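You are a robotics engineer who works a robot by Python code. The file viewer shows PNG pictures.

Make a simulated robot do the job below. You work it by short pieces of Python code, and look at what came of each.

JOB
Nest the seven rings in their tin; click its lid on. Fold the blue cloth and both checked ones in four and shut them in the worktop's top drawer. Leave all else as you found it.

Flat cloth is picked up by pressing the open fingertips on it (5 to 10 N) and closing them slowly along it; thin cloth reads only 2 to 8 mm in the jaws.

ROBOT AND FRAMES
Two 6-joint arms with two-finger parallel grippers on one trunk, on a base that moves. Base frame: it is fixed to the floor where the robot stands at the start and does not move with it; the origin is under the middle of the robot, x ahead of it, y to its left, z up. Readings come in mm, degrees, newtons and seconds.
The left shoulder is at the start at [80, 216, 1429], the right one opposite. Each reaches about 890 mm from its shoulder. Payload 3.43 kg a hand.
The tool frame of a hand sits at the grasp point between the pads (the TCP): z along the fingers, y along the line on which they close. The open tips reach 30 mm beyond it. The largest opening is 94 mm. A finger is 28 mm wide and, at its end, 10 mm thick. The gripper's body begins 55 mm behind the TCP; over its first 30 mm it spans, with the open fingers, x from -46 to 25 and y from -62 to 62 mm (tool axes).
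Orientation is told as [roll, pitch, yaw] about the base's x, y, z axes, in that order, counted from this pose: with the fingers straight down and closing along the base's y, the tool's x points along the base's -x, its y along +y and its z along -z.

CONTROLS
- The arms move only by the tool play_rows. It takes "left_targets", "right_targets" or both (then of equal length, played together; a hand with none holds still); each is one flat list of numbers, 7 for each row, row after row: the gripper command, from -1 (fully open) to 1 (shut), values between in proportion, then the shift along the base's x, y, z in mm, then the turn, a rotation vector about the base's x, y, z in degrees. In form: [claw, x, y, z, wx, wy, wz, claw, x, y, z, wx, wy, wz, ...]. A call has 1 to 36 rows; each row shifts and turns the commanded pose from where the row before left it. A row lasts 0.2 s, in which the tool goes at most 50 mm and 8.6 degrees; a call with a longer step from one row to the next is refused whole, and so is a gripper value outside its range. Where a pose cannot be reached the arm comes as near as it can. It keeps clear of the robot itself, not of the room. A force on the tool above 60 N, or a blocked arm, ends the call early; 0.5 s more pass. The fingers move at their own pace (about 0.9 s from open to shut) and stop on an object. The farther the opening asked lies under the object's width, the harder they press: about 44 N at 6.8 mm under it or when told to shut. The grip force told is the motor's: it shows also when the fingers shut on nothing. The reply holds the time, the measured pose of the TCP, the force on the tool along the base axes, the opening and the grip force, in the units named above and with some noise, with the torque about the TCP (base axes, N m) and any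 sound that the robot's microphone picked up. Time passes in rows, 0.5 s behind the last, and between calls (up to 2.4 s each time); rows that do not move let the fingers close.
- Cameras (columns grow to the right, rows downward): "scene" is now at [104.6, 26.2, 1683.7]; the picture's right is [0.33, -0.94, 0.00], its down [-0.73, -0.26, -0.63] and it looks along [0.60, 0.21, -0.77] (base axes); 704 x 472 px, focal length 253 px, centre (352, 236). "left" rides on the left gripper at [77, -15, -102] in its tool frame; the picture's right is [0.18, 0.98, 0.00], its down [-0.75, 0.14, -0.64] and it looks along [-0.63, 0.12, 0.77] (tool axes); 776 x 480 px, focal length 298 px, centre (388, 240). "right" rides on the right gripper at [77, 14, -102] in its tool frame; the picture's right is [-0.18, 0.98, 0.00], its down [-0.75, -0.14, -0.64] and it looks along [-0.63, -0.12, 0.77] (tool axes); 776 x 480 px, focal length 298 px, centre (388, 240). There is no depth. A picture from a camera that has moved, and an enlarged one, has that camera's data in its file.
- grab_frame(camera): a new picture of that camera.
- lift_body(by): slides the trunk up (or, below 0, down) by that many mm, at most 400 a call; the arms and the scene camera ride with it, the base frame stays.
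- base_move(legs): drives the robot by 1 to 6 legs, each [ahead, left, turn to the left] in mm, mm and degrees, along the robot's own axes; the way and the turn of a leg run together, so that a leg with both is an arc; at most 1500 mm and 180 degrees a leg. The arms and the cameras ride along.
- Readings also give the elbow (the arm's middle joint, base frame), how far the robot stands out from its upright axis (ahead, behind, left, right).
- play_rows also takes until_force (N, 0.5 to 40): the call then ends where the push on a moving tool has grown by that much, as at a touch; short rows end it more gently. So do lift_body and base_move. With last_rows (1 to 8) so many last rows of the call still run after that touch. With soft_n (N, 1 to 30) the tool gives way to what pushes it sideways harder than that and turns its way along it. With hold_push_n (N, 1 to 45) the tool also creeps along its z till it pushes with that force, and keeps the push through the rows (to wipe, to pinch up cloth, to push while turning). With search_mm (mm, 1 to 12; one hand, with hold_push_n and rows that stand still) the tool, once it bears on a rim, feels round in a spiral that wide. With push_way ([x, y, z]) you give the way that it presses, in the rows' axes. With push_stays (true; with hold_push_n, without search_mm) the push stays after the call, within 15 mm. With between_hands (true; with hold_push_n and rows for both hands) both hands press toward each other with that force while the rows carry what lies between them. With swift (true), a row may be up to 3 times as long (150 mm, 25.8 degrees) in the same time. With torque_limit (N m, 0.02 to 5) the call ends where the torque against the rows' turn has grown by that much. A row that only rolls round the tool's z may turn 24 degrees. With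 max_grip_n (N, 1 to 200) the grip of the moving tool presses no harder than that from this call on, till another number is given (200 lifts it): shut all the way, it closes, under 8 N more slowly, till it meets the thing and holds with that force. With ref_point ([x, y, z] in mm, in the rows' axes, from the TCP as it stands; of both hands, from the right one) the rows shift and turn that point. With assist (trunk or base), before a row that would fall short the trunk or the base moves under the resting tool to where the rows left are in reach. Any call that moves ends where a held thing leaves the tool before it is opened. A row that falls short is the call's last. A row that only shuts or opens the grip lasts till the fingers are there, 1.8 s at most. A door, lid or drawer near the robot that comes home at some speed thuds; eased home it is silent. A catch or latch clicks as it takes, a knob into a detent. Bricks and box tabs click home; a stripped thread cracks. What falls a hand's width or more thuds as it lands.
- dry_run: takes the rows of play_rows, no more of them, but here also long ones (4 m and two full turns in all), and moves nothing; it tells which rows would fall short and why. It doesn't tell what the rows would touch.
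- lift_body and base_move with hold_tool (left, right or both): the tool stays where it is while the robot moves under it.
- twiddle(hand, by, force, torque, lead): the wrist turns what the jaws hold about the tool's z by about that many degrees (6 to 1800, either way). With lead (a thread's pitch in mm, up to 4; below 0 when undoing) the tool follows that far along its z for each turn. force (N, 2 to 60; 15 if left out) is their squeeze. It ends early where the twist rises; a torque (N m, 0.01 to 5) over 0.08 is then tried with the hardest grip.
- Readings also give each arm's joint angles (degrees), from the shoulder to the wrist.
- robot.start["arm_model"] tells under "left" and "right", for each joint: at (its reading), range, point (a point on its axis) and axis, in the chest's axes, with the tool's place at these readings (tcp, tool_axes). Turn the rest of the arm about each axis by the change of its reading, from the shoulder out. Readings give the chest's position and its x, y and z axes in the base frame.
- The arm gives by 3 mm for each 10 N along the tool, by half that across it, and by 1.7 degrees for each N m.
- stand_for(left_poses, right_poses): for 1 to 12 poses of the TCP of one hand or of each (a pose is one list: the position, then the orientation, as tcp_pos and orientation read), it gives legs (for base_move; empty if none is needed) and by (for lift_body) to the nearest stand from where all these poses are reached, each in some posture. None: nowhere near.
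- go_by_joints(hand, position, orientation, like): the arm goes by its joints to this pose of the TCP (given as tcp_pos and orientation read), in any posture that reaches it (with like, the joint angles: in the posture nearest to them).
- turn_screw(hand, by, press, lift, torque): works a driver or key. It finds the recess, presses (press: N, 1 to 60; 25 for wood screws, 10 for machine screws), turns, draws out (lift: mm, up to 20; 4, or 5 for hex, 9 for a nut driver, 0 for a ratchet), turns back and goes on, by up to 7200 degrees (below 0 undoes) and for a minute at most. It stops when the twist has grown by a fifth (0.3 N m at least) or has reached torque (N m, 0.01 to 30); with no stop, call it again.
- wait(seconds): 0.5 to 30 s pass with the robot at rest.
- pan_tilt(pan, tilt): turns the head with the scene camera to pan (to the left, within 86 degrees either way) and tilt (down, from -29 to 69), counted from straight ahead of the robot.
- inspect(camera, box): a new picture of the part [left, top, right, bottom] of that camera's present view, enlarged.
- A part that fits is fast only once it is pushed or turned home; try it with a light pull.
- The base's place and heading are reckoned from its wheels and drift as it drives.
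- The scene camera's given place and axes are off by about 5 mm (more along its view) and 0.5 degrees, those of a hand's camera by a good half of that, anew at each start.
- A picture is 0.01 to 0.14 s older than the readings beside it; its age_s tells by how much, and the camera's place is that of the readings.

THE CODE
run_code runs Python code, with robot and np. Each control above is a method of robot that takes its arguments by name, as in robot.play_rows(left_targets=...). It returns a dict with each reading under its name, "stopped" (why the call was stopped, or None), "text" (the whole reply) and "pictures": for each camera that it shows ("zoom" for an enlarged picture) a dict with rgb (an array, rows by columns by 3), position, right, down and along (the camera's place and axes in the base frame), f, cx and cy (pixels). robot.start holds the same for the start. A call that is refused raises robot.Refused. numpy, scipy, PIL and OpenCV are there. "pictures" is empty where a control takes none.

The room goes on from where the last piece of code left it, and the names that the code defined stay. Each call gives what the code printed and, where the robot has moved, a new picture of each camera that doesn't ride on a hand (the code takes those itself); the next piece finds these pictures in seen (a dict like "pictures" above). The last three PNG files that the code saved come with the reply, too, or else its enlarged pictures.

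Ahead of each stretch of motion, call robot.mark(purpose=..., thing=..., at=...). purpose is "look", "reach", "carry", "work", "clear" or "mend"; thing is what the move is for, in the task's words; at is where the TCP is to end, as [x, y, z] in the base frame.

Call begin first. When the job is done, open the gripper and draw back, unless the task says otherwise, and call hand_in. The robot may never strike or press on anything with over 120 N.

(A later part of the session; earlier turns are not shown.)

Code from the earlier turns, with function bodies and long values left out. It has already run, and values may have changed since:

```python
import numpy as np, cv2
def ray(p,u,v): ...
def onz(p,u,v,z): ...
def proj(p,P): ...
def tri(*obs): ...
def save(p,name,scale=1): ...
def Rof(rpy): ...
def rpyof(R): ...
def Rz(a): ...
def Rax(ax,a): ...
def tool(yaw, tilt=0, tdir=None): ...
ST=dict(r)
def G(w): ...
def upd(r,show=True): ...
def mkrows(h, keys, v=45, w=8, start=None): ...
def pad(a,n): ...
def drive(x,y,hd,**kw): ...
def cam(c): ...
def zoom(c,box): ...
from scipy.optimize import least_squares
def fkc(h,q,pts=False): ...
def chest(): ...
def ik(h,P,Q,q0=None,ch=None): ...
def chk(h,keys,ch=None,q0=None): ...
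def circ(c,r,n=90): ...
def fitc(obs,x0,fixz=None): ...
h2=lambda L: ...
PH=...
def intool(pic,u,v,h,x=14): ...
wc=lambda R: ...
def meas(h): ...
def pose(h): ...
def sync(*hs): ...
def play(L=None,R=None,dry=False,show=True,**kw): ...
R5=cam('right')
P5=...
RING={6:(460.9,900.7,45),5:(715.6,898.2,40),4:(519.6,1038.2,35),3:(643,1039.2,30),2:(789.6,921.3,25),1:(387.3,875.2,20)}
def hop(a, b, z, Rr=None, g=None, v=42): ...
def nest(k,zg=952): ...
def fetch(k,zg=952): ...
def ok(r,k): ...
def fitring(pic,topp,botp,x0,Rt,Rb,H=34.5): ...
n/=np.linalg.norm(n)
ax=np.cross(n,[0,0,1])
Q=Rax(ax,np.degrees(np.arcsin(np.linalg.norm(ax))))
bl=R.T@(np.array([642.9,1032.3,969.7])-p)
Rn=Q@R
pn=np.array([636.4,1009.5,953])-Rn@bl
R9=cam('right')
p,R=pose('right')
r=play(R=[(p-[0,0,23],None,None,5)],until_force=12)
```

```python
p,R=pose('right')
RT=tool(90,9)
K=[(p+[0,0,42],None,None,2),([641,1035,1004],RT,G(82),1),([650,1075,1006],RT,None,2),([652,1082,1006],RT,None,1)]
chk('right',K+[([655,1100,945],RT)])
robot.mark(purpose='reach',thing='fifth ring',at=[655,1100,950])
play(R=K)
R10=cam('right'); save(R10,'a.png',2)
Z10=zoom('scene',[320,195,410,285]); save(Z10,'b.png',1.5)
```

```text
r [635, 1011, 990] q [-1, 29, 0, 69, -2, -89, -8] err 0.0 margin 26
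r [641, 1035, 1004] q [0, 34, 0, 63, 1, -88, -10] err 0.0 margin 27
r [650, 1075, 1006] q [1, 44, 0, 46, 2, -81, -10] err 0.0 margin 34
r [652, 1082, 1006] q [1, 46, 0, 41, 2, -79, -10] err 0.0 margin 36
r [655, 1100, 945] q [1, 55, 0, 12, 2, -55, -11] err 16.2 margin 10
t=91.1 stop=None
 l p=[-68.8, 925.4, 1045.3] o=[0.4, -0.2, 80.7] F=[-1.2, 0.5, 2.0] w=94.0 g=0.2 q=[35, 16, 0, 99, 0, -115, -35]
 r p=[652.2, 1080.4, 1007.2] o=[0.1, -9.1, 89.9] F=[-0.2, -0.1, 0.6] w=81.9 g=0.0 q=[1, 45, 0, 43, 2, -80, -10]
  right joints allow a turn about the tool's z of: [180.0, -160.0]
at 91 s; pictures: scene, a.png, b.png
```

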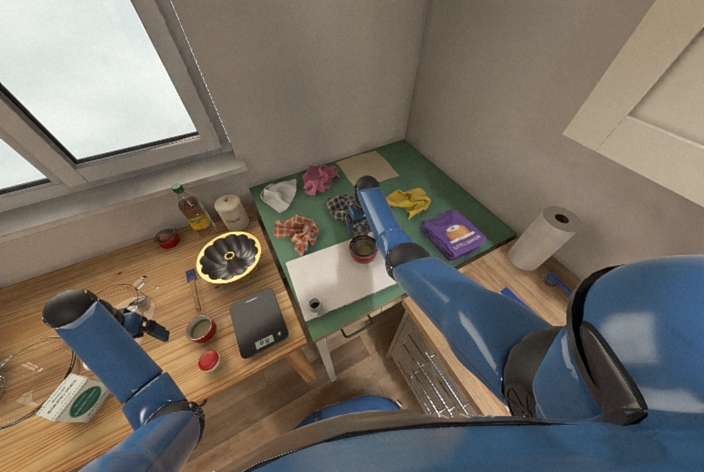

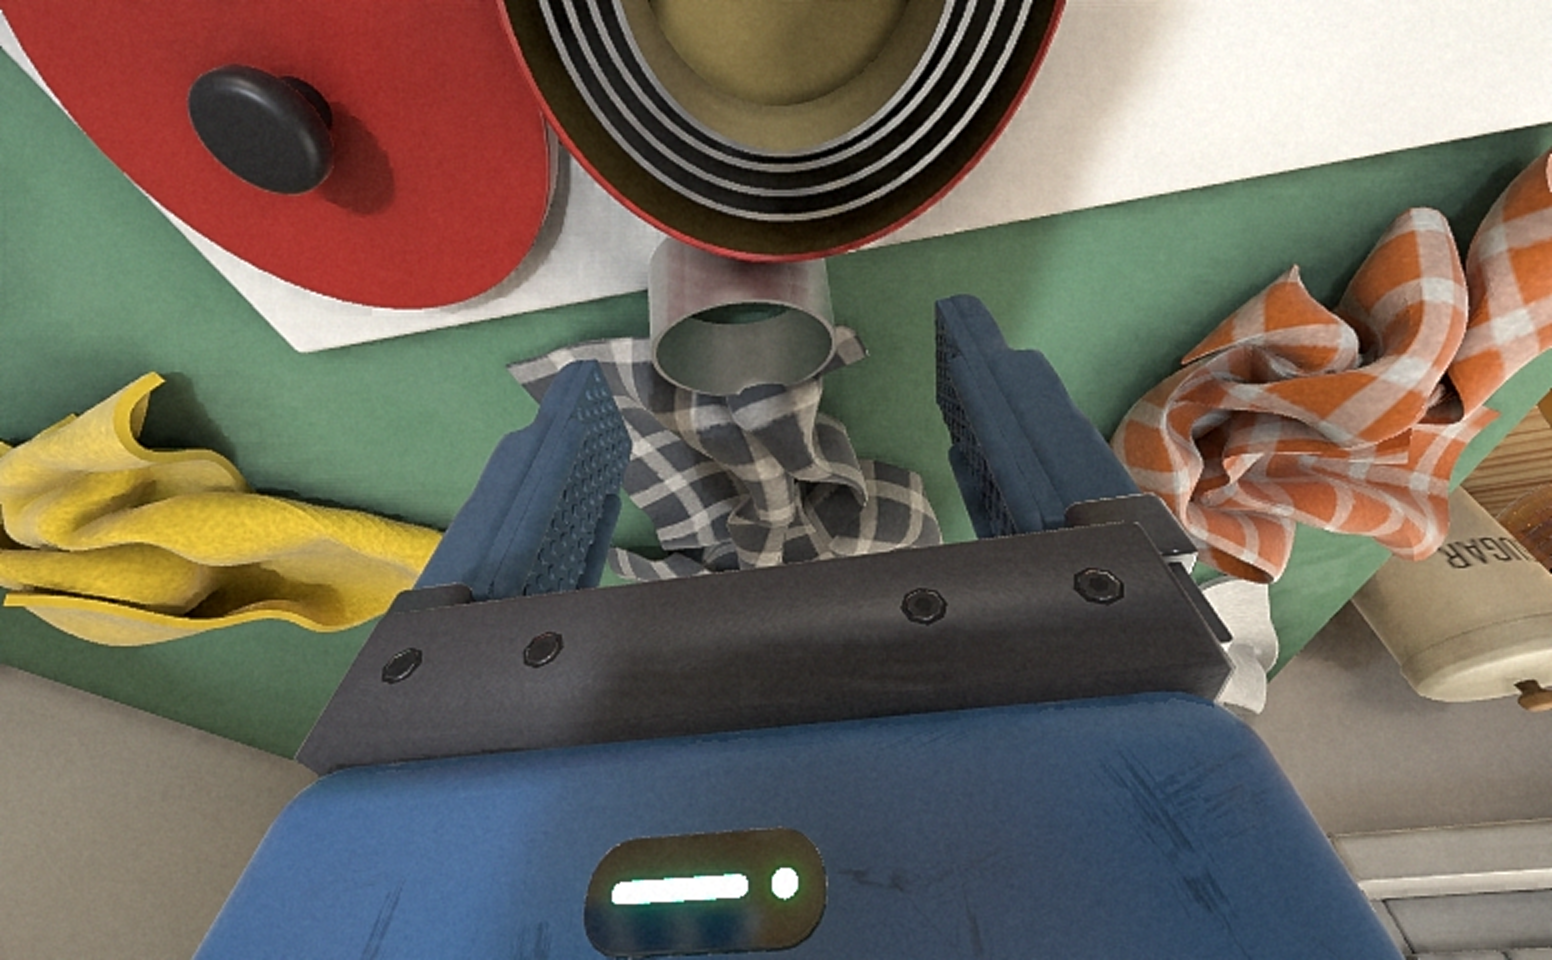

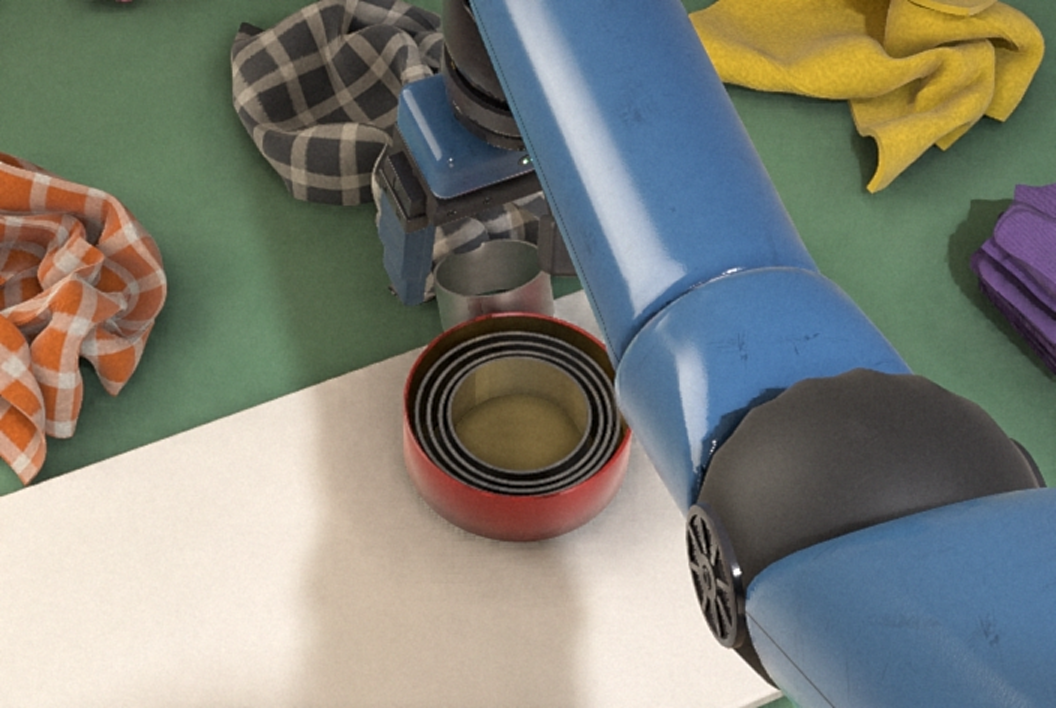

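```python
RZ10=zoom('right',[305,105,445,215]); save(RZ10,'a.png',1.5)
Z10b=zoom('scene',[345,222,385,256]); print(Z10b['f']); save(Z10b,'b.png',1.5)
```

```text
3510.2
at 91 s; pictures: a.png, b.png
```

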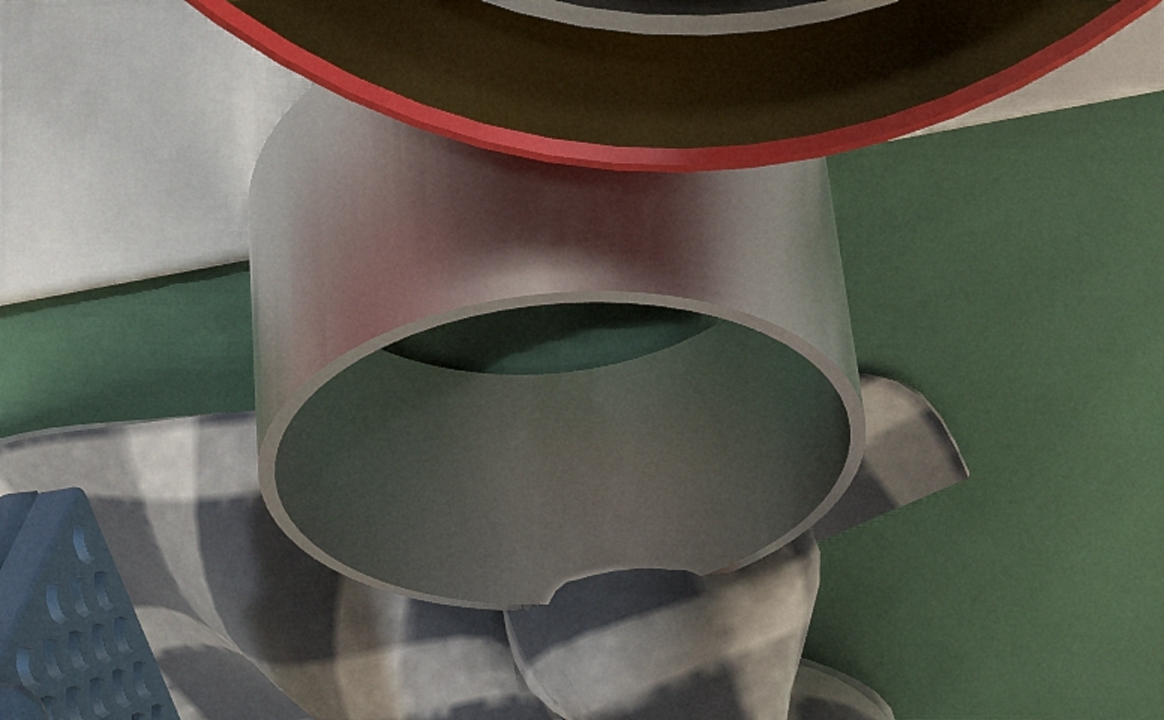

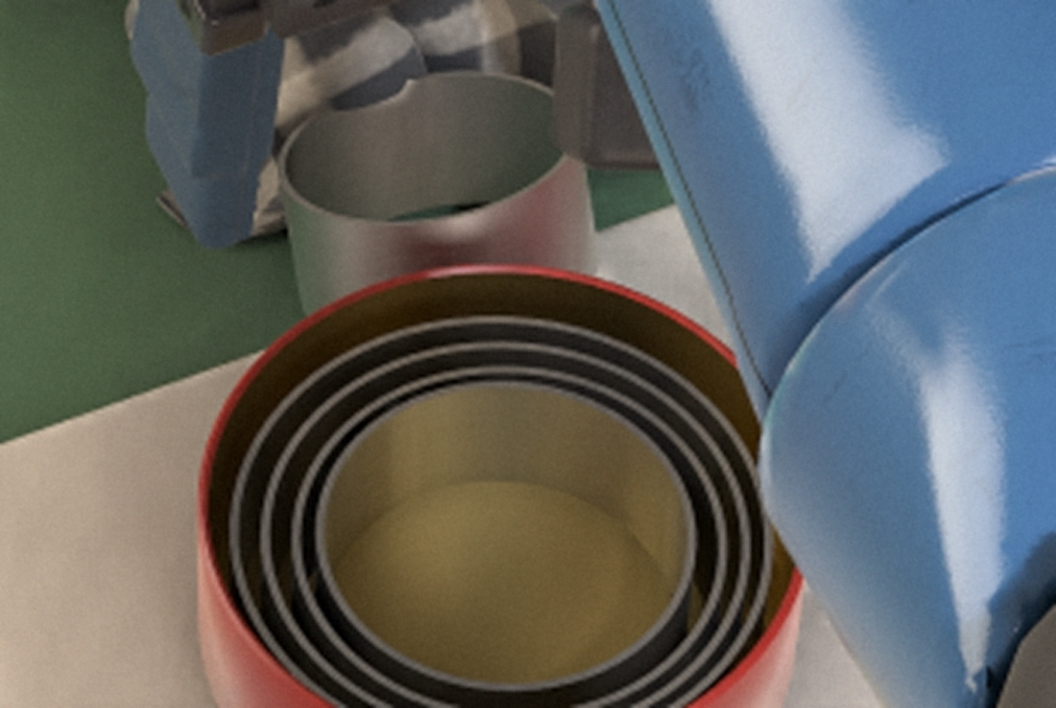

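```python
h15=lambda L:[(u/1.5,v/1.5) for u,v in L]
tp=h15([(267,470),(300,397),(400,332),(500,304),(600,296),(720,312),(815,360),(857,435),(815,522),(760,560),(480,607),(390,593),(310,548)])
bt=h15([(385,349),(450,369),(520,375),(600,368),(670,346),(717,323)])
res=fitring(RZ10,tp,bt,[650,1115,935],29.4,28.8); print(res)
c3,b3=res[0],res[1]; n3=(c3-b3)/np.linalg.norm(c3-b3); print(n3)
print('scene check',proj(Z10b,c3)*1.5)
print('r4',fitc([(R10,h2([(622,5),(650,85),(710,138),(780,156),(850,132),(910,70),(940,5)]))],[636,1011,941,34.4],941))
print('r4 prior',fitc([(R10,h2([(500,5),(550,120),(650,218),(780,260),(900,220),(1000,120),(1062,5)]))],[636,1011,948,55],948))
```

```text
(array([ 666.1, 1110.9,  929.5]), array([ 666.1, 1099.4,  896.9]), array([-0.1, 19.2]), array([ 1.2,  0.7, -0.2, -0.5, -0.5, -0. ,  0.6,  1.1,  0.4, -0.5, -2. ,
       -0.2,  0.4,  0.8,  0.6,  0.1,  0.2,  0.1,  0.4]))
[0.         0.3326688  0.94304373]
scene check [426.59492873 123.22215603]
r4 (array([ 636.9, 1013.3,  941. ,   33.2]), np.float64(0.8))
r4 prior (array([ 636.8, 1013.8,  948. ,   55.2]), np.float64(0.8))
at 91 s; pictures: none, as the robot has not moved
```

```python
L1=cam('left'); save(L1,'a.png',1.5)
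Z11=zoom('scene',[0,200,330,440]); save(Z11,'b.png',1.5)
```

```text
at 91 s; pictures: a.png, b.png
```

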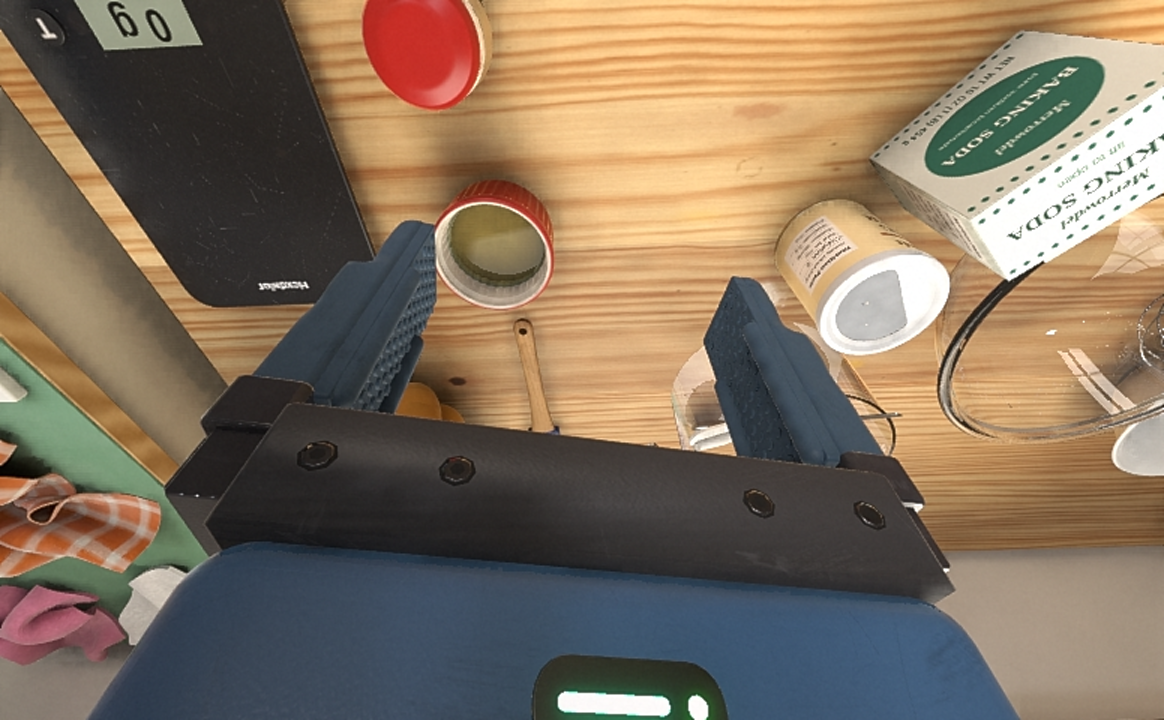

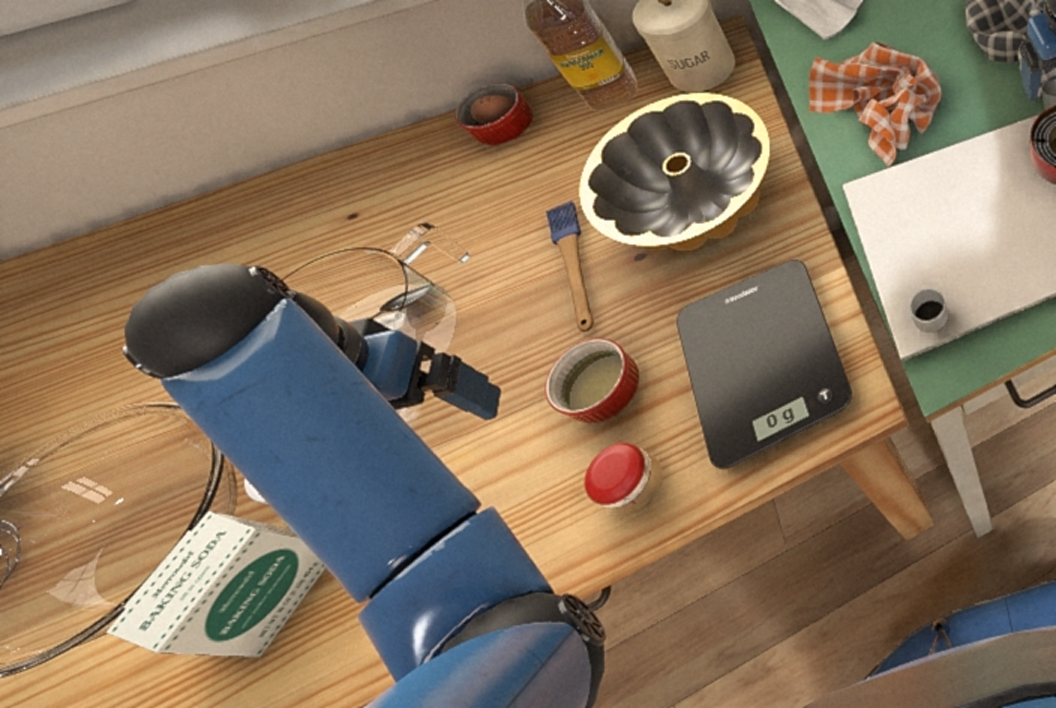

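```python
t=lambda a,b: tri((L1,a[0]/1.5,a[1]/1.5),(Z11,b[0]/1.5,b[1]/1.5))[0].round()
print('brush end',t((523,331),(585,322)),'red cap',t((422,45),(615,473)),'soda',t((1012,279),(212,512)),t((967,219),(255,530)),'ramekin',t((495,255),(590,378)))
print('can top',onz(L1,882/1.5,300/1.5,880).round(), 'jug', onz(L1,870/1.5,420/1.5,900).round())
c=chest()[0]
for dz in(-60,-100,-120):
  for tl in (6,10,14):
    tip=np.array([664.8,1115.9,922.5]); Rg=tool(90,tl); P=tip-30*Rg[:,2]
    print(dz,tl,end=' '); chk('right',[(P,Rg)],ch=[c[0],c[1],c[2]+dz,80.7])
```

```text
brush end [ -19. 1091.  815.] red cap [ 17. 873. 852.] soda [-326.  974.  913.] [-321.  959.  867.] ramekin [  -7. 1000.  841.]
can top [-284. 1015.  880.] jug [-311. 1117.  900.]
-60 6 r [665, 1113, 952] q [1, 61, 0, 12, 1, -65, -11] err 10.1 margin 10
-60 10 r [665, 1111, 952] q [1, 61, 0, 12, 2, -63, -11] err 0.5 margin 10
-60 14 r [665, 1109, 952] q [2, 50, 0, 34, 3, -71, -12] err 0.0 margin 32
-100 6 r [665, 1113, 952] q [1, 65, 0, 12, 1, -71, -11] err 0.1 margin 10
-100 10 r [665, 1111, 952] q [1, 53, 0, 36, 2, -79, -11] err 0.0 margin 34
-100 14 r [665, 1109, 952] q [2, 48, 0, 45, 3, -80, -11] err 0.0 margin 35
-120 6 r [665, 1113, 952] q [1, 59, 0, 28, 1, -81, -10] err 0.0 margin 26
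-120 10 r [665, 1111, 952] q [1, 52, 0, 41, 2, -83, -11] err 0.0 margin 32
-120 14 r [665, 1109, 952] q [2, 48, 0, 49, 3, -83, -11] err 0.0 margin 32
at 91 s; pictures: none, as the robot has not moved
```

```python
upd(robot.lift_body(by=-90,hold_tool='right')); sync()
Rg=tool(90,10); tip=np.array([664.8,1115.9,922.5]); Pg=tip-30*Rg[:,2]
K=[(Pg+[0,-4,28],Rg,G(76),2),(Pg,Rg,G(76),3)]
chk('right',K)
play(R=K+[(None,None,None,1)])
save(cam('right'),'a.png',1.5)
```

```text
t=92.9 stop=None
 l p=[-69.3, 925.3, 955.3] o=[0.4, -0.2, 80.7] F=[-0.7, -0.1, 1.6] w=94.0 g=0.0 q=[35, 16, 0, 99, 0, -115, -35]
 r p=[651.9, 1081.0, 1007.4] o=[0.1, -9.1, 89.9] F=[-1.4, -0.8, 0.5] w=81.9 g=0.1 q=[1, 45, 0, 59, 2, -96, -10]
r [665, 1107, 980] q [1, 51, 0, 43, 2, -84, -11] err 0.0 margin 31
r [665, 1111, 952] q [1, 54, 0, 33, 2, -77, -11] err 0.0 margin 31
t=94.5 stop=None
 l p=[-69.3, 925.1, 955.4] o=[0.4, -0.2, 80.7] F=[-0.9, -0.1, 1.1] w=94.0 g=0.1 q=[35, 16, 0, 99, 0, -115, -35]
 r p=[664.4, 1110.4, 951.5] o=[-0.2, -9.8, 90.3] F=[-0.6, -1.1, 1.0] w=75.8 g=0.0 q=[1, 54, 0, 32, 2, -77, -11]
  right joints allow a turn about the tool's z of: [180.0, -160.0]
at 94 s; pictures: scene, a.png
```

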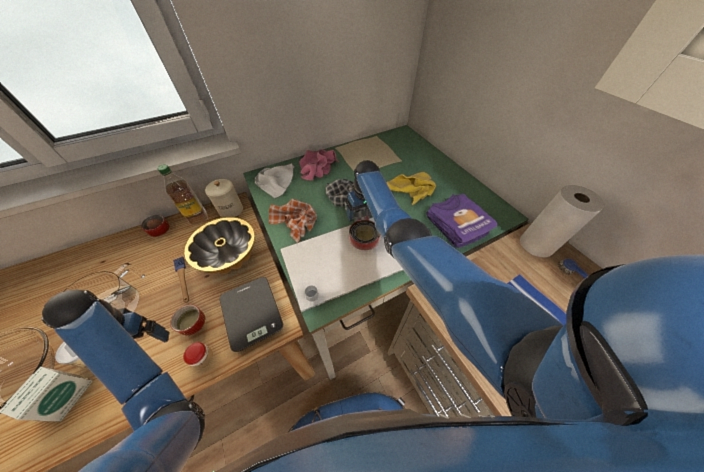

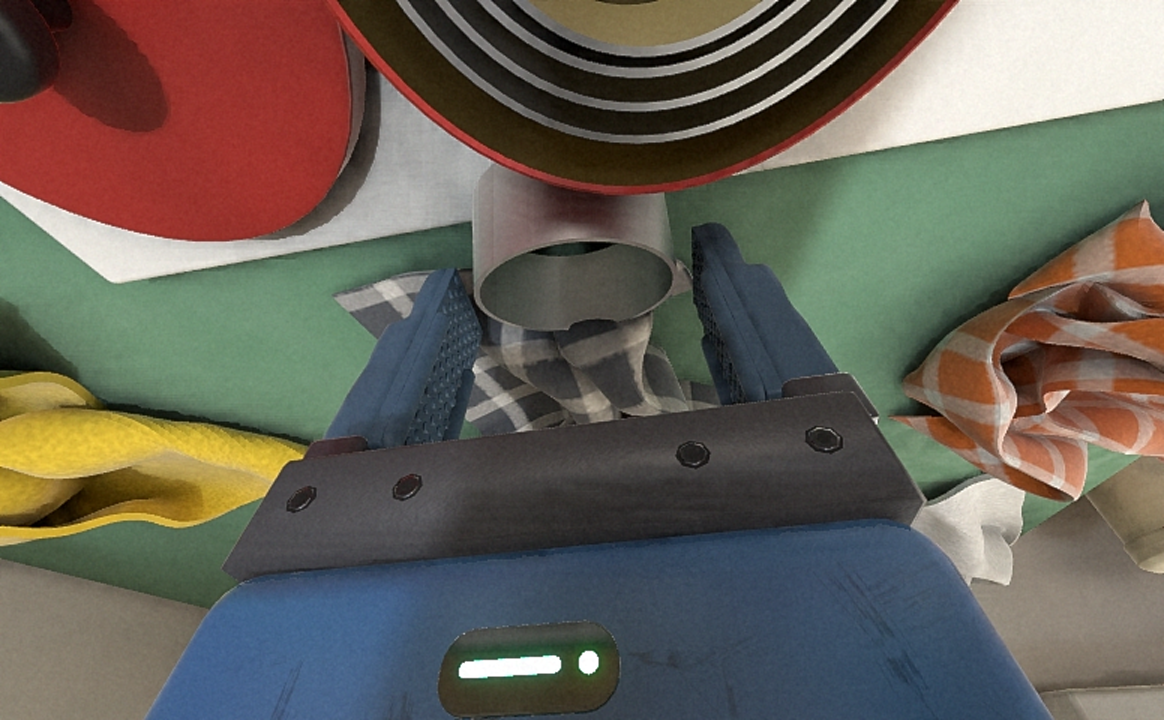

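```python
R11=cam('right')
tp2=h15([(477,293),(500,261),(540,245),(580,240),(630,246),(662,260),(675,280),(655,308),(550,331),(500,318)])
def f(x):
    n=np.array([x[3],x[4],1]);n/=np.linalg.norm(n); res=[]
    for pic,pts,c,RR in((RZ10,tp,x[:3],x[5]),(RZ10,bt,x[:3]-x[6]*n,x[5]-.6),(R11,tp2,x[:3],x[5])):
        for u,v in pts:
            o,d=ray(pic,u,v); P=o+d*((c-o)@n)/(d@n); res.append(np.linalg.norm(P-c)-RR)
    return res
s=least_squares(f,[666,1111,929,0,.33,29.4,34.5]); print(s.x.round(2),np.round(s.fun,1))
r=play(R=[(None,None,1,1)],max_grip_n=15)
R12=cam('right'); save(R12['rgb'][80:320,220:560],'a.png',3)
```

```text
[6.6486e+02 1.1047e+03 9.3777e+02 1.0000e-02 4.1000e-01 2.8800e+01
 3.0690e+01] [ 0.  -0.   0.1  0.3  0.5  0.6  0.4  0.3  0.2  0.1 -0.3  0.6 -0.   0.2
  0.4  0.1  0.  -0.4 -0.4  0.  -0.  -0.  -0.3 -1.  -0.8  0.1  0.3 -0.1
 -0.8]
t=97.0 stop=None
 l p=[-69.3, 925.1, 955.3] o=[0.4, -0.2, 80.7] F=[-0.6, -0.1, 1.1] w=94.0 g=0.0 q=[35, 16, 0, 99, 0, -115, -35]
 r p=[664.6, 1110.4, 951.9] o=[0.0, -9.8, 90.3] F=[0.2, 0.8, 0.7] w=59.2 g=12.0 q=[1, 54, 0, 32, 2, -77, -11]
  right joints allow a turn about the tool's z of: [180.0, -160.0]
at 97 s; pictures: scene, a.png
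```

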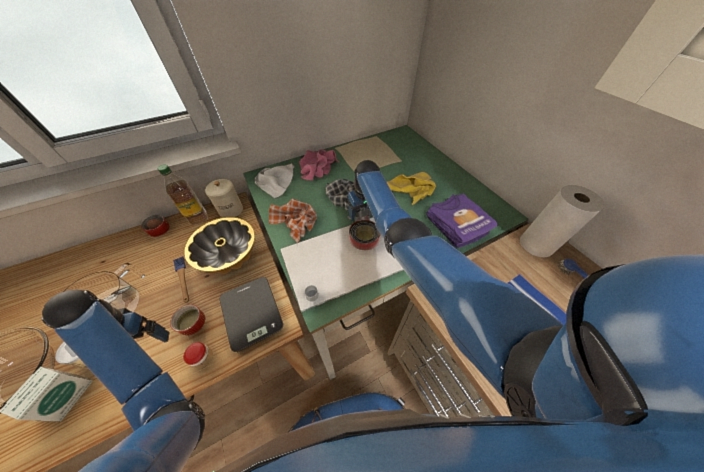

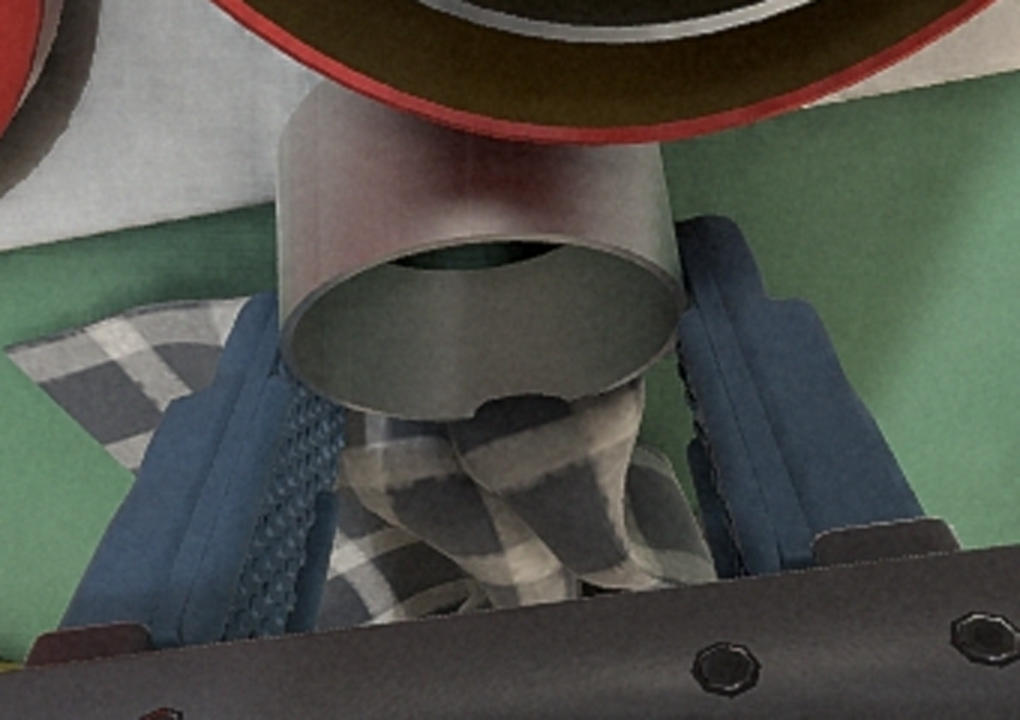

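```python
p,R=pose('right')
n=np.array([0.01,0.41,1]);n/=np.linalg.norm(n)
top3=np.array([665.2,1104.7,937.8]); tl3=R.T@(top3-p); nl3=R.T@n
ax=np.cross(n,[0,0,1]); Q=Rax(ax,np.degrees(np.arcsin(np.linalg.norm(ax))))
Rn=Q@R; pn=np.array([636.9,1012.5,990])-Rn@tl3; print(pn,rpyof(Rn))
robot.mark(purpose='carry',thing='fifth ring into the tin',at=(pn-[0,0,35]).tolist())
K=[(p+[0,2,20],R,None,1),(p+[0,0,58],R,None,2),(pn+[0,4,6],Rn,None,4),(pn,Rn,None,1),(None,None,None,1)]
chk('right',K)
play(R=K)
R13=cam('right'); save(R13['rgb'][0:320,220:560],'a.png',4)
Z13=zoom('scene',[335,205,395,260]); save(Z13,'b.png',1.5)
```

```text
[ 636.35730758 1012.64016536 1005.44767769] [ -0.62710967 -32.29207924  90.23057874]
r [665, 1113, 972] q [1, 54, 0, 37, 2, -81, -11] err 0.0 margin 34
r [665, 1111, 1010] q [1, 52, 0, 46, 2, -88, -11] err 0.0 margin 27
r [636, 1017, 1011] q [2, 20, 0, 98, 5, -86, -10] err 0.0 margin 29
r [636, 1013, 1005] q [2, 20, 0, 98, 5, -86, -10] err 0.0 margin 29
r [636, 1013, 1005] q [2, 20, 0, 98, 5, -86, -10] err 0.0 margin 29
t=99.5 stop=None
 l p=[-69.0, 925.6, 955.3] o=[0.4, -0.2, 80.7] F=[-1.1, -0.8, 0.5] w=94.0 g=0.0 q=[35, 16, 0, 99, 0, -115, -35]
 r p=[636.2, 1013.6, 1004.7] o=[-0.5, -32.1, 90.3] F=[-1.1, -1.7, -0.1] w=59.2 g=12.1 q=[2, 20, 0, 98, 6, -86, -10]
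  right joints allow a turn about the tool's z of: [180.0, -160.0]
at 100 s; pictures: scene, a.png, b.png
```

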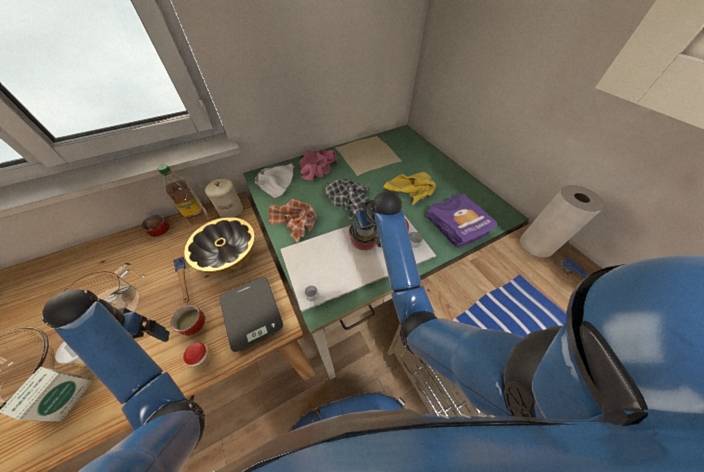

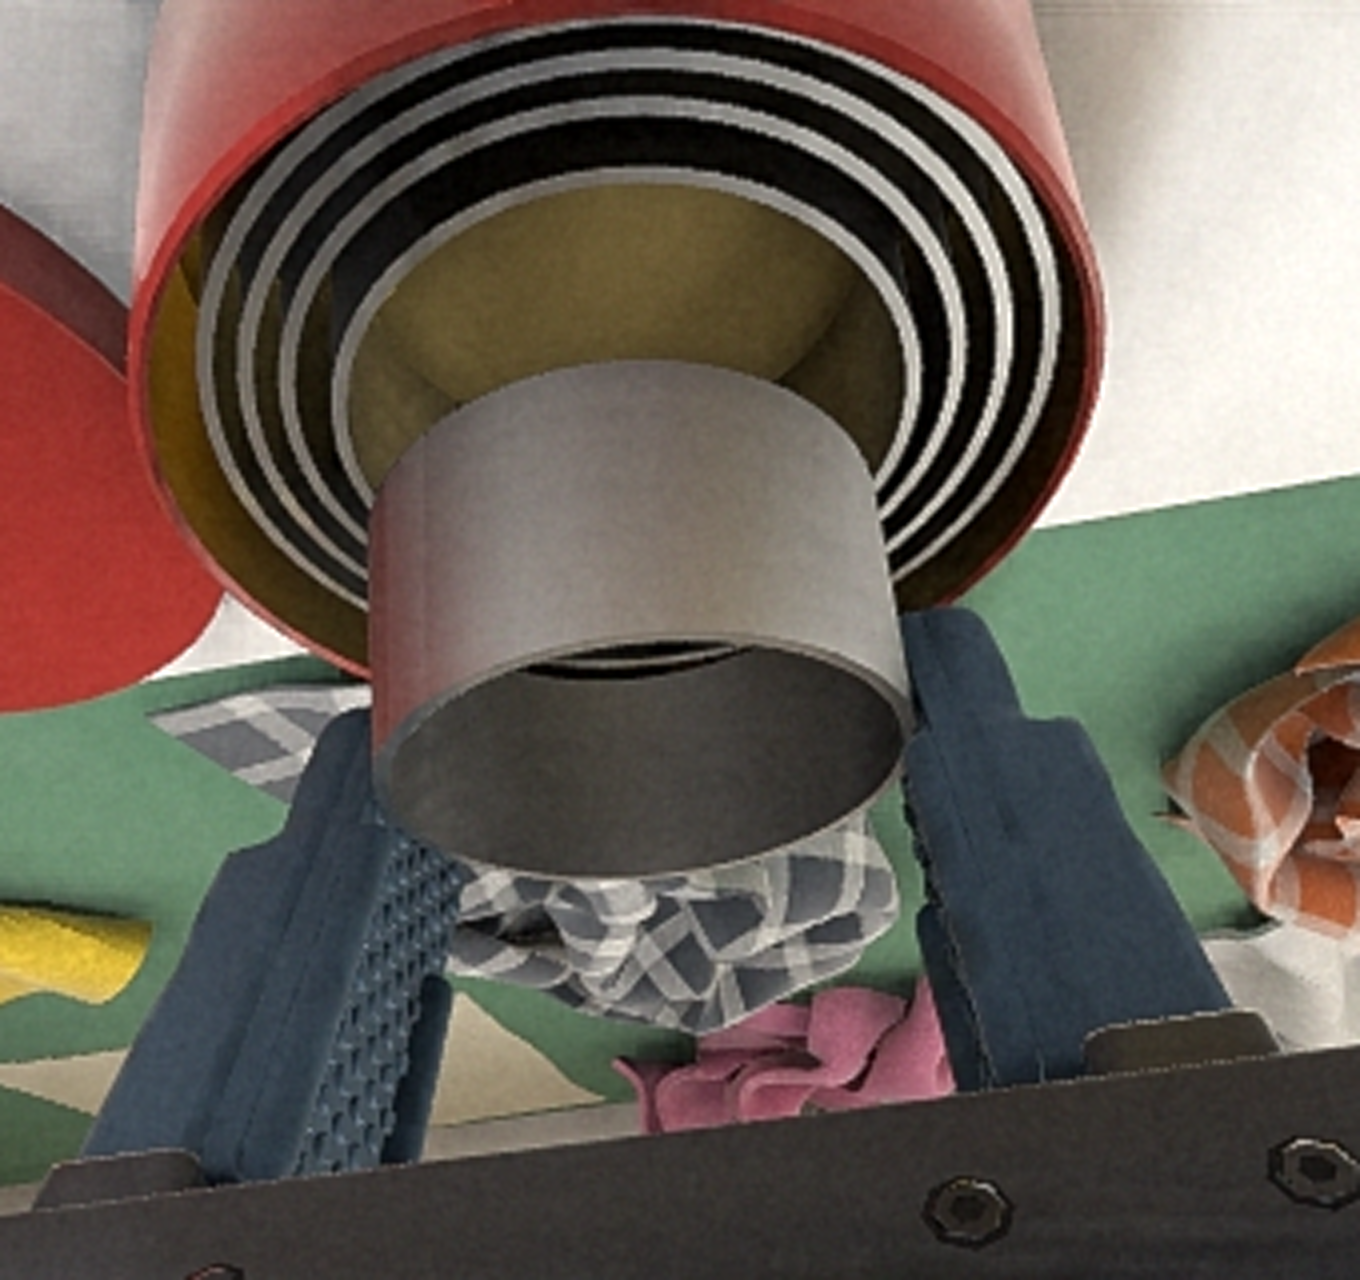

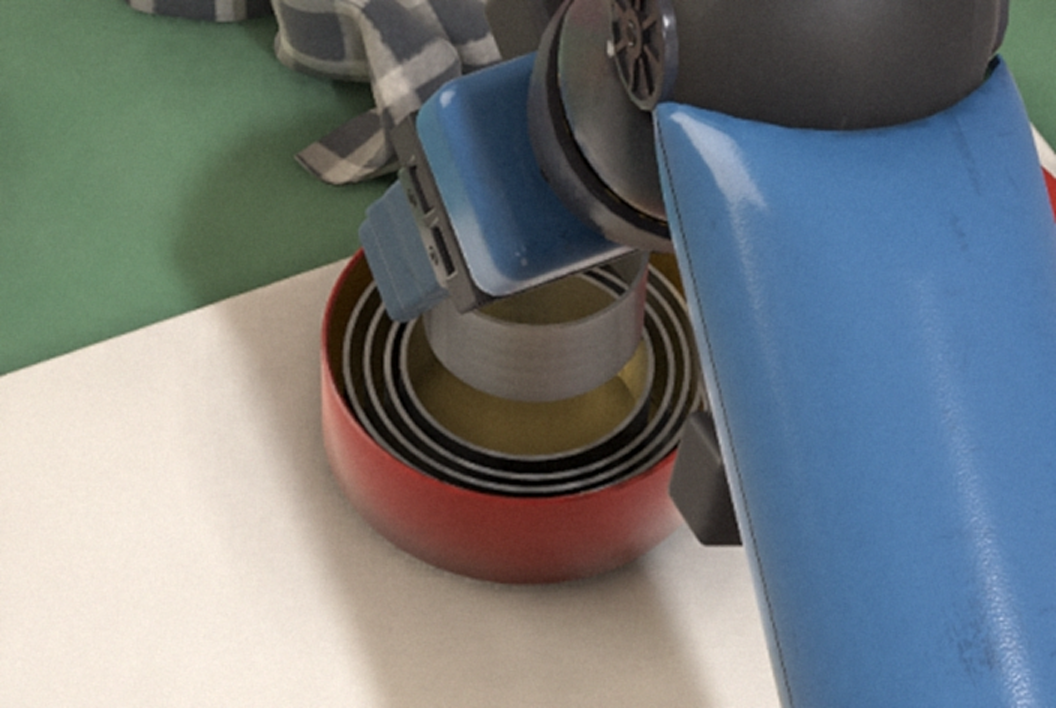

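```python
c4=lambda L:[(220+u/4,v/4) for u,v in L]
tp=c4([(378,780),(410,720),(500,668),(660,635),(780,646),(870,682),(912,730),(880,790),(780,848),(600,880),(470,862),(405,828)])
bt=c4([(385,475),(450,410),(540,374),(650,358),(760,378),(840,425),(560,676),(630,680),(700,666)])
for Rt,H in((29.3,32),(29.0,32),(29.3,33.5)): print(fitring(R13,tp,bt,[637,1012,990],Rt,Rt+.3,H))
r4=c4([(338,405),(380,300),(490,210),(640,175),(780,205),(880,285),(914,375),(890,470),(362,490)])
for z in(939,941,943): print(fitc([(R13,r4)],[637,1012,941,34],z))
print(fitc([(R13,r4),(R10,h2([(622,5),(650,85),(710,138),(780,156),(850,132),(910,70),(940,5)]))],[637,1012,941,34]))
p,R=meas('right'); print('corners',[(p+R@np.array([x,y,30])).round(1) for x in(14,-14) for y in(30,-30)])
```

```text
(array([ 638.3, 1016.7,  987.7]), array([ 638.5, 1016.6,  955.7]), array([-0.2,  0.2]), array([ 0.5,  0.2, -0.1,  0.1, -0.3, -0.1,  1. , -0. , -0.7, -0.3,  0. ,
        0.3,  0.4,  0. , -0.5, -0.2,  0. ,  0.7, -0.1,  0.7,  0.3]))
(array([ 638.2, 1016. ,  988.1]), array([ 638.4, 1016. ,  956.1]), array([-0.3, -0.1]), array([ 0.6,  0.2, -0.1,  0. , -0.3, -0. ,  1.1,  0.1, -0.8, -0.5, -0. ,
        0.4,  0.5,  0. , -0.6, -0.3,  0. ,  0.8, -0. ,  0.8,  0.4]))
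(array([ 638.6, 1018.9,  986.6]), array([ 638.8, 1019.5,  953.1]), array([-0.4, -1. ]), array([ 1. ,  0.4, -0.2, -0.2, -0.4,  0.2,  1.5,  0.3, -1.2, -1.2, -0.1,
        0.7,  0.8,  0. , -0.8, -0.5,  0. ,  1.2,  0.3,  1.1,  0.7]))
(array([ 636.3, 1017.9,  939. ,   36. ]), np.float64(0.3))
(array([ 636. , 1015.7,  941. ,   35.3]), np.float64(0.3))
(array([ 635.8, 1013.5,  943. ,   34.7]), np.float64(0.3))
(array([ 635.9, 1010.9,  945. ,   33.7]), np.float64(1.4))
corners [array([ 606.4, 1017.7,  971.6]), array([ 666.4, 1017.7,  972.1]), array([ 606.3, 1041.4,  986.5]), array([ 666.3, 1041.4,  986.9])]
at 100 s; pictures: none, as the robot has not moved
```

```python
p,R=pose('right'); pm,_=meas('right')
q=pm+[-1.7,-1.8,0]
r=play(R=[(q-[0,0,6],None,None,1),(q-[0,0,26.5],None,None,4),(None,None,None,1)],until_force=10)
save(cam('right')['rgb'][0:320,220:560],'a.png',2.5)
if not r['stopped']:
    play(R=[(None,None,G(70),2),(None,None,None,1)])
    R14=cam('right'); save(R14['rgb'][0:320,220:560],'b.png',2.5)
```

```text
t=101.1 stop=None
 l p=[-69.0, 925.3, 955.6] o=[0.4, -0.3, 80.7] F=[-1.1, -0.7, 0.6] w=94.0 g=0.1 q=[35, 16, 0, 99, 0, -115, -35]
 r p=[633.9, 1012.4, 979.0] o=[-0.4, -32.2, 90.3] F=[0.3, 0.8, 2.9] w=59.2 g=12.1 q=[1, 18, 0, 95, 6, -81, -10]
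  right joints allow a turn about the tool's z of: [180.0, -160.0]
t=102.2 stop=None
 l p=[-69.0, 925.3, 955.5] o=[0.4, -0.2, 80.7] F=[-1.1, -0.7, 0.6] w=94.0 g=0.0 q=[35, 16, 0, 99, 0, -115, -35]
 r p=[634.2, 1012.4, 979.2] o=[-0.6, -32.3, 90.3] F=[0.5, -0.1, 3.6] w=70.0 g=0.2 q=[1, 18, 0, 95, 5, -81, -10]
  right joints allow a turn about the tool's z of: [180.0, -160.0]
at 102 s; pictures: scene, a.png, b.png
```

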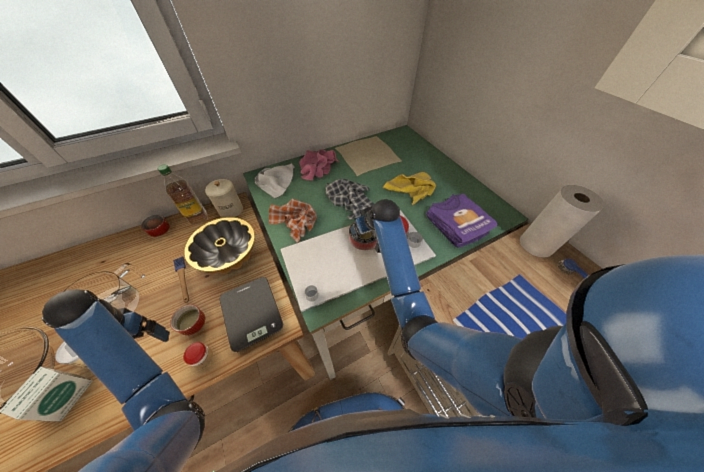

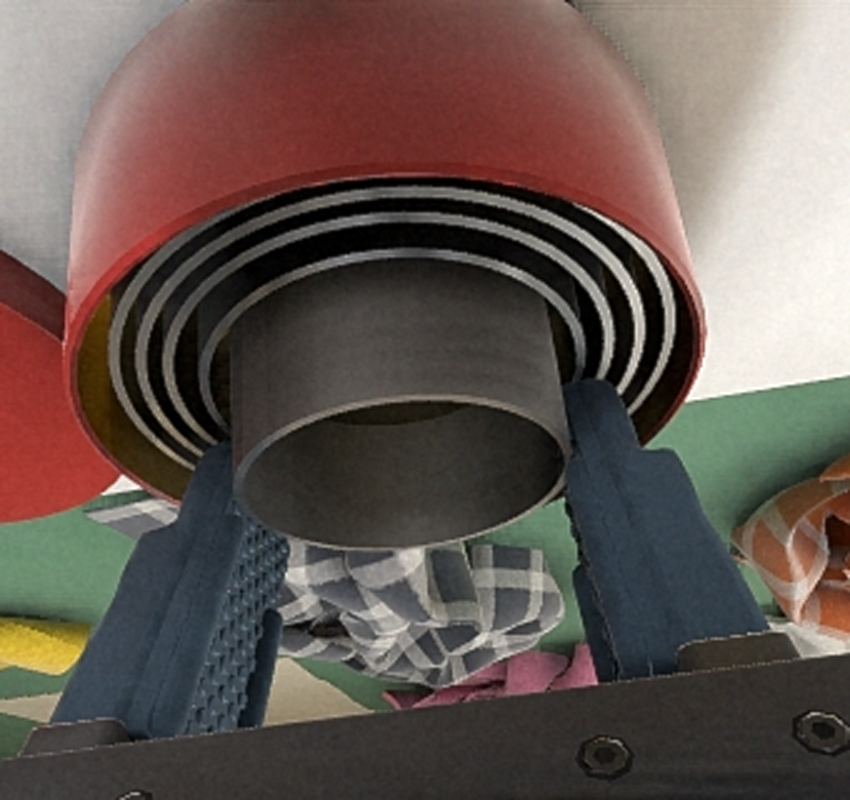

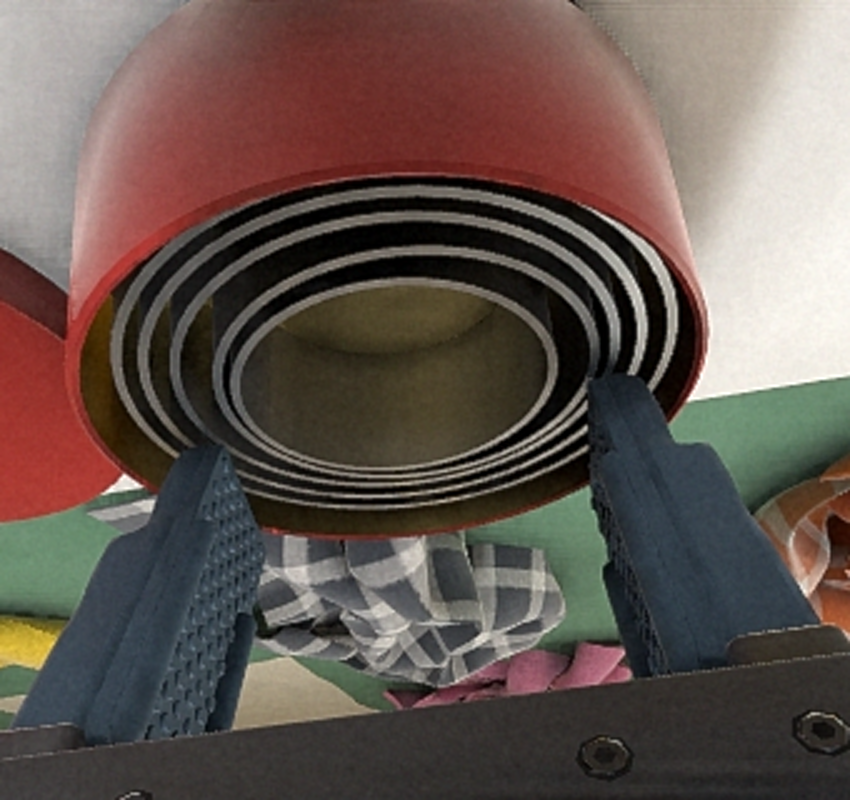

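```python
c25=lambda L:[(220+u/2.5,v/2.5) for u,v in L]
r3=c25([(234,388),(265,330),(330,294),(410,282),(490,297),(538,330),(553,370),(525,420),(460,455),(385,468),(310,461),(255,432)])
for z in(940,942,944): print(fitc([(R14,r3)],[637,1012,941,29],z))
R15=tool(90,15)
def tcp_at(x,y,z,R): return np.array([x,y,z],float)-30*R[:,2]
p,R=pose('right')
x,y,_=RING[2]; Pg=tcp_at(x,y+3,930.5,R15)
K=[(p+[0,0,22],R,None,1),(p+[30,-18,32],tool(90,27),G(68),1),(Pg+[-15,8,44],R15,None,4),(Pg+[0,0,28],R15,None,1),(Pg,R15,None,3),(None,None,None,1)]
chk('right',K+[(Pg+[0,0,58],R15)])
robot.mark(purpose='reach',thing='sixth ring',at=Pg.tolist())
play(R=K)
Rq=cam('right'); save(Rq['rgb'][0:320,220:560],'a.png',2.5)
```

```text
(array([ 636.9, 1018.5,  940. ,   30.5]), np.float64(0.6))
(array([ 636.5, 1015.5,  942. ,   29.8]), np.float64(0.5))
(array([ 636.1, 1012.5,  944. ,   29.1]), np.float64(0.5))
r [634, 1012, 1000] q [1, 19, 0, 98, 5, -85, -10] err 0.0 margin 30
r [664, 994, 1010] q [5, 21, 0, 98, 7, -93, -13] err 0.0 margin 22
r [775, 925, 1003] q [19, 23, 0, 96, 7, -106, -26] err 0.0 margin 9
r [790, 917, 987] q [21, 23, 0, 94, 8, -104, -28] err 0.0 margin 11
r [790, 917, 959] q [21, 21, 0, 91, 8, -99, -29] err 0.0 margin 16
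r [790, 917, 959] q [21, 21, 0, 91, 8, -99, -29] err 0.0 margin 16
r [790, 917, 1017] q [21, 24, 0, 97, 8, -109, -27] err 0.0 margin 6
t=104.6 stop=None
 l p=[-68.8, 925.5, 955.5] o=[0.4, -0.2, 80.7] F=[-1.2, -0.6, 0.7] w=94.0 g=0.2 q=[35, 16, 0, 99, 0, -115, -35]
 r p=[789.4, 916.3, 958.2] o=[0.1, -15.0, 90.3] F=[-1.2, -0.6, 1.4] w=67.2 g=0.0 q=[21, 21, 0, 91, 8, -99, -29]
  right joints allow a turn about the tool's z of: [200.0, -140.0]
at 105 s; pictures: scene, a.png
```

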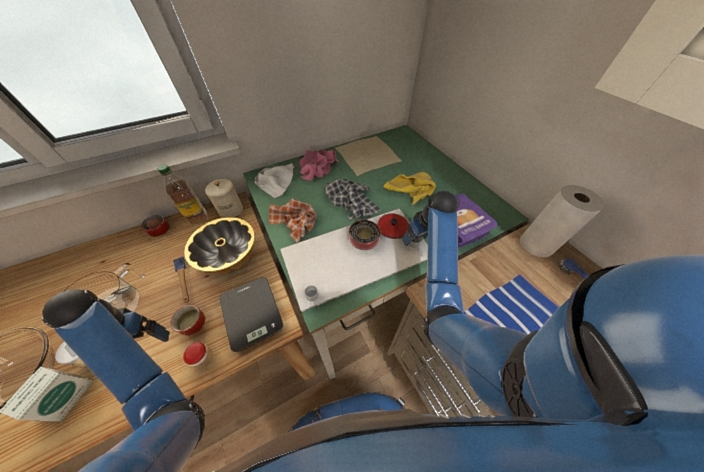

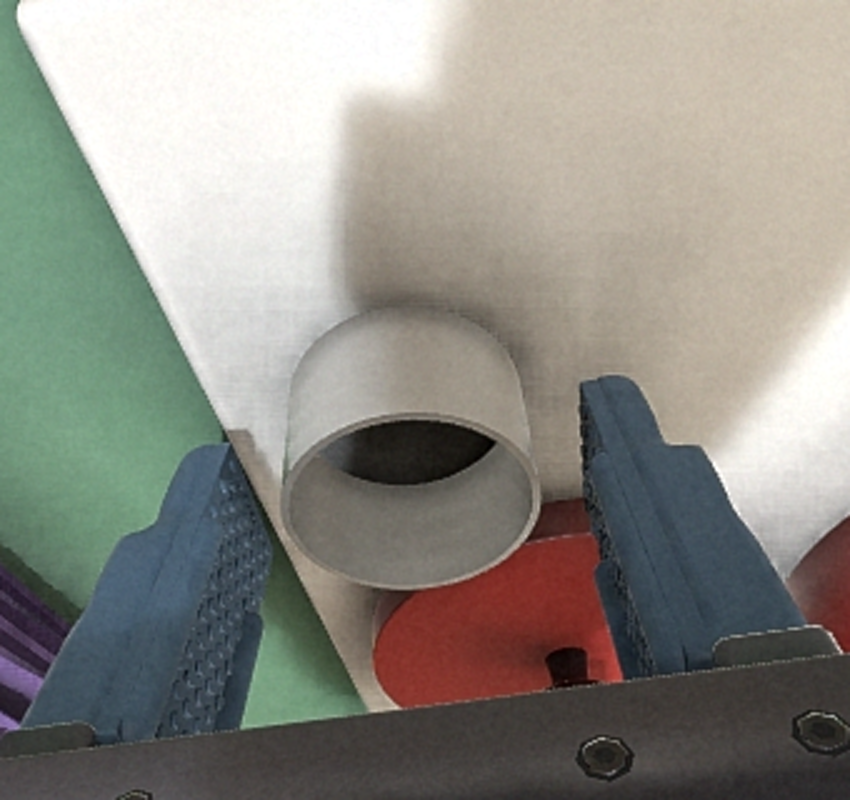

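```python
r2=c25([(286,505),(305,458),(355,426),(420,416),(480,428),(520,458),(536,498),(515,545),(470,575),(405,586),(340,573),(300,543)])
f2=fitc([(Rq,r2),(R5,P5['r2']),PH['r2']],[790,921,940,24.4]); print(f2,[fitc([(Rq,r2)],[790,921,940,24.4],z) for z in(939,941,943)])
r=play(R=[(None,None,1,1)],max_grip_n=15)
p,R=pose('right')
dy=f2[0][1]-ST['right_tcp_pos'][1]
T3=np.array([634.8,1012.8-dy]); print(T3)
robot.mark(purpose='carry',thing='sixth ring into the tin',at=[*T3,977])
K=[(p+[0,0,22],None,None,1),(p+[0,0,50],None,None,1)]+hop(p,T3,p[2]+55)+[([*T3,p[2]+46],None,None,1),(None,None,None,1)]
play(R=K)
Rr=cam('right'); save(Rr['rgb'][0:320,220:560],'a.png',4)
```

```text
(array([791.1, 921.9, 939.5,  24.2]), np.float64(1.6)) [(array([791.4, 923.3, 939. ,  24.1]), np.float64(0.3)), (array([791.1, 921.1, 941. ,  23.7]), np.float64(0.3)), (array([790.7, 918.9, 943. ,  23.2]), np.float64(0.3))]
t=106.6 stop=None
 l p=[-68.9, 925.6, 955.4] o=[0.4, -0.2, 80.7] F=[-1.2, -0.7, 0.7] w=94.0 g=0.1 q=[35, 16, 0, 99, 0, -115, -35]
 r p=[789.1, 917.0, 958.6] o=[0.1, -15.0, 90.3] F=[-0.1, -1.0, 1.6] w=49.1 g=13.0 q=[21, 21, 0, 91, 8, -100, -29]
  right joints allow a turn about the tool's z of: [200.0, -140.0]
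[ 634.8 1007.9]
t=109.2 stop=None
 l p=[-69.0, 925.6, 955.3] o=[0.4, -0.2, 80.7] F=[-1.2, -0.7, 0.6] w=94.0 g=0.1 q=[35, 16, 0, 99, 0, -115, -35]
 r p=[634.0, 1008.5, 1004.5] o=[0.1, -14.9, 90.3] F=[-0.6, -0.7, 1.2] w=49.0 g=12.7 q=[0, 28, 0, 88, 3, -102, -9]
  right joints allow a turn about the tool's z of: [180.0, -160.0]
at 109 s; pictures: scene, a.png
```

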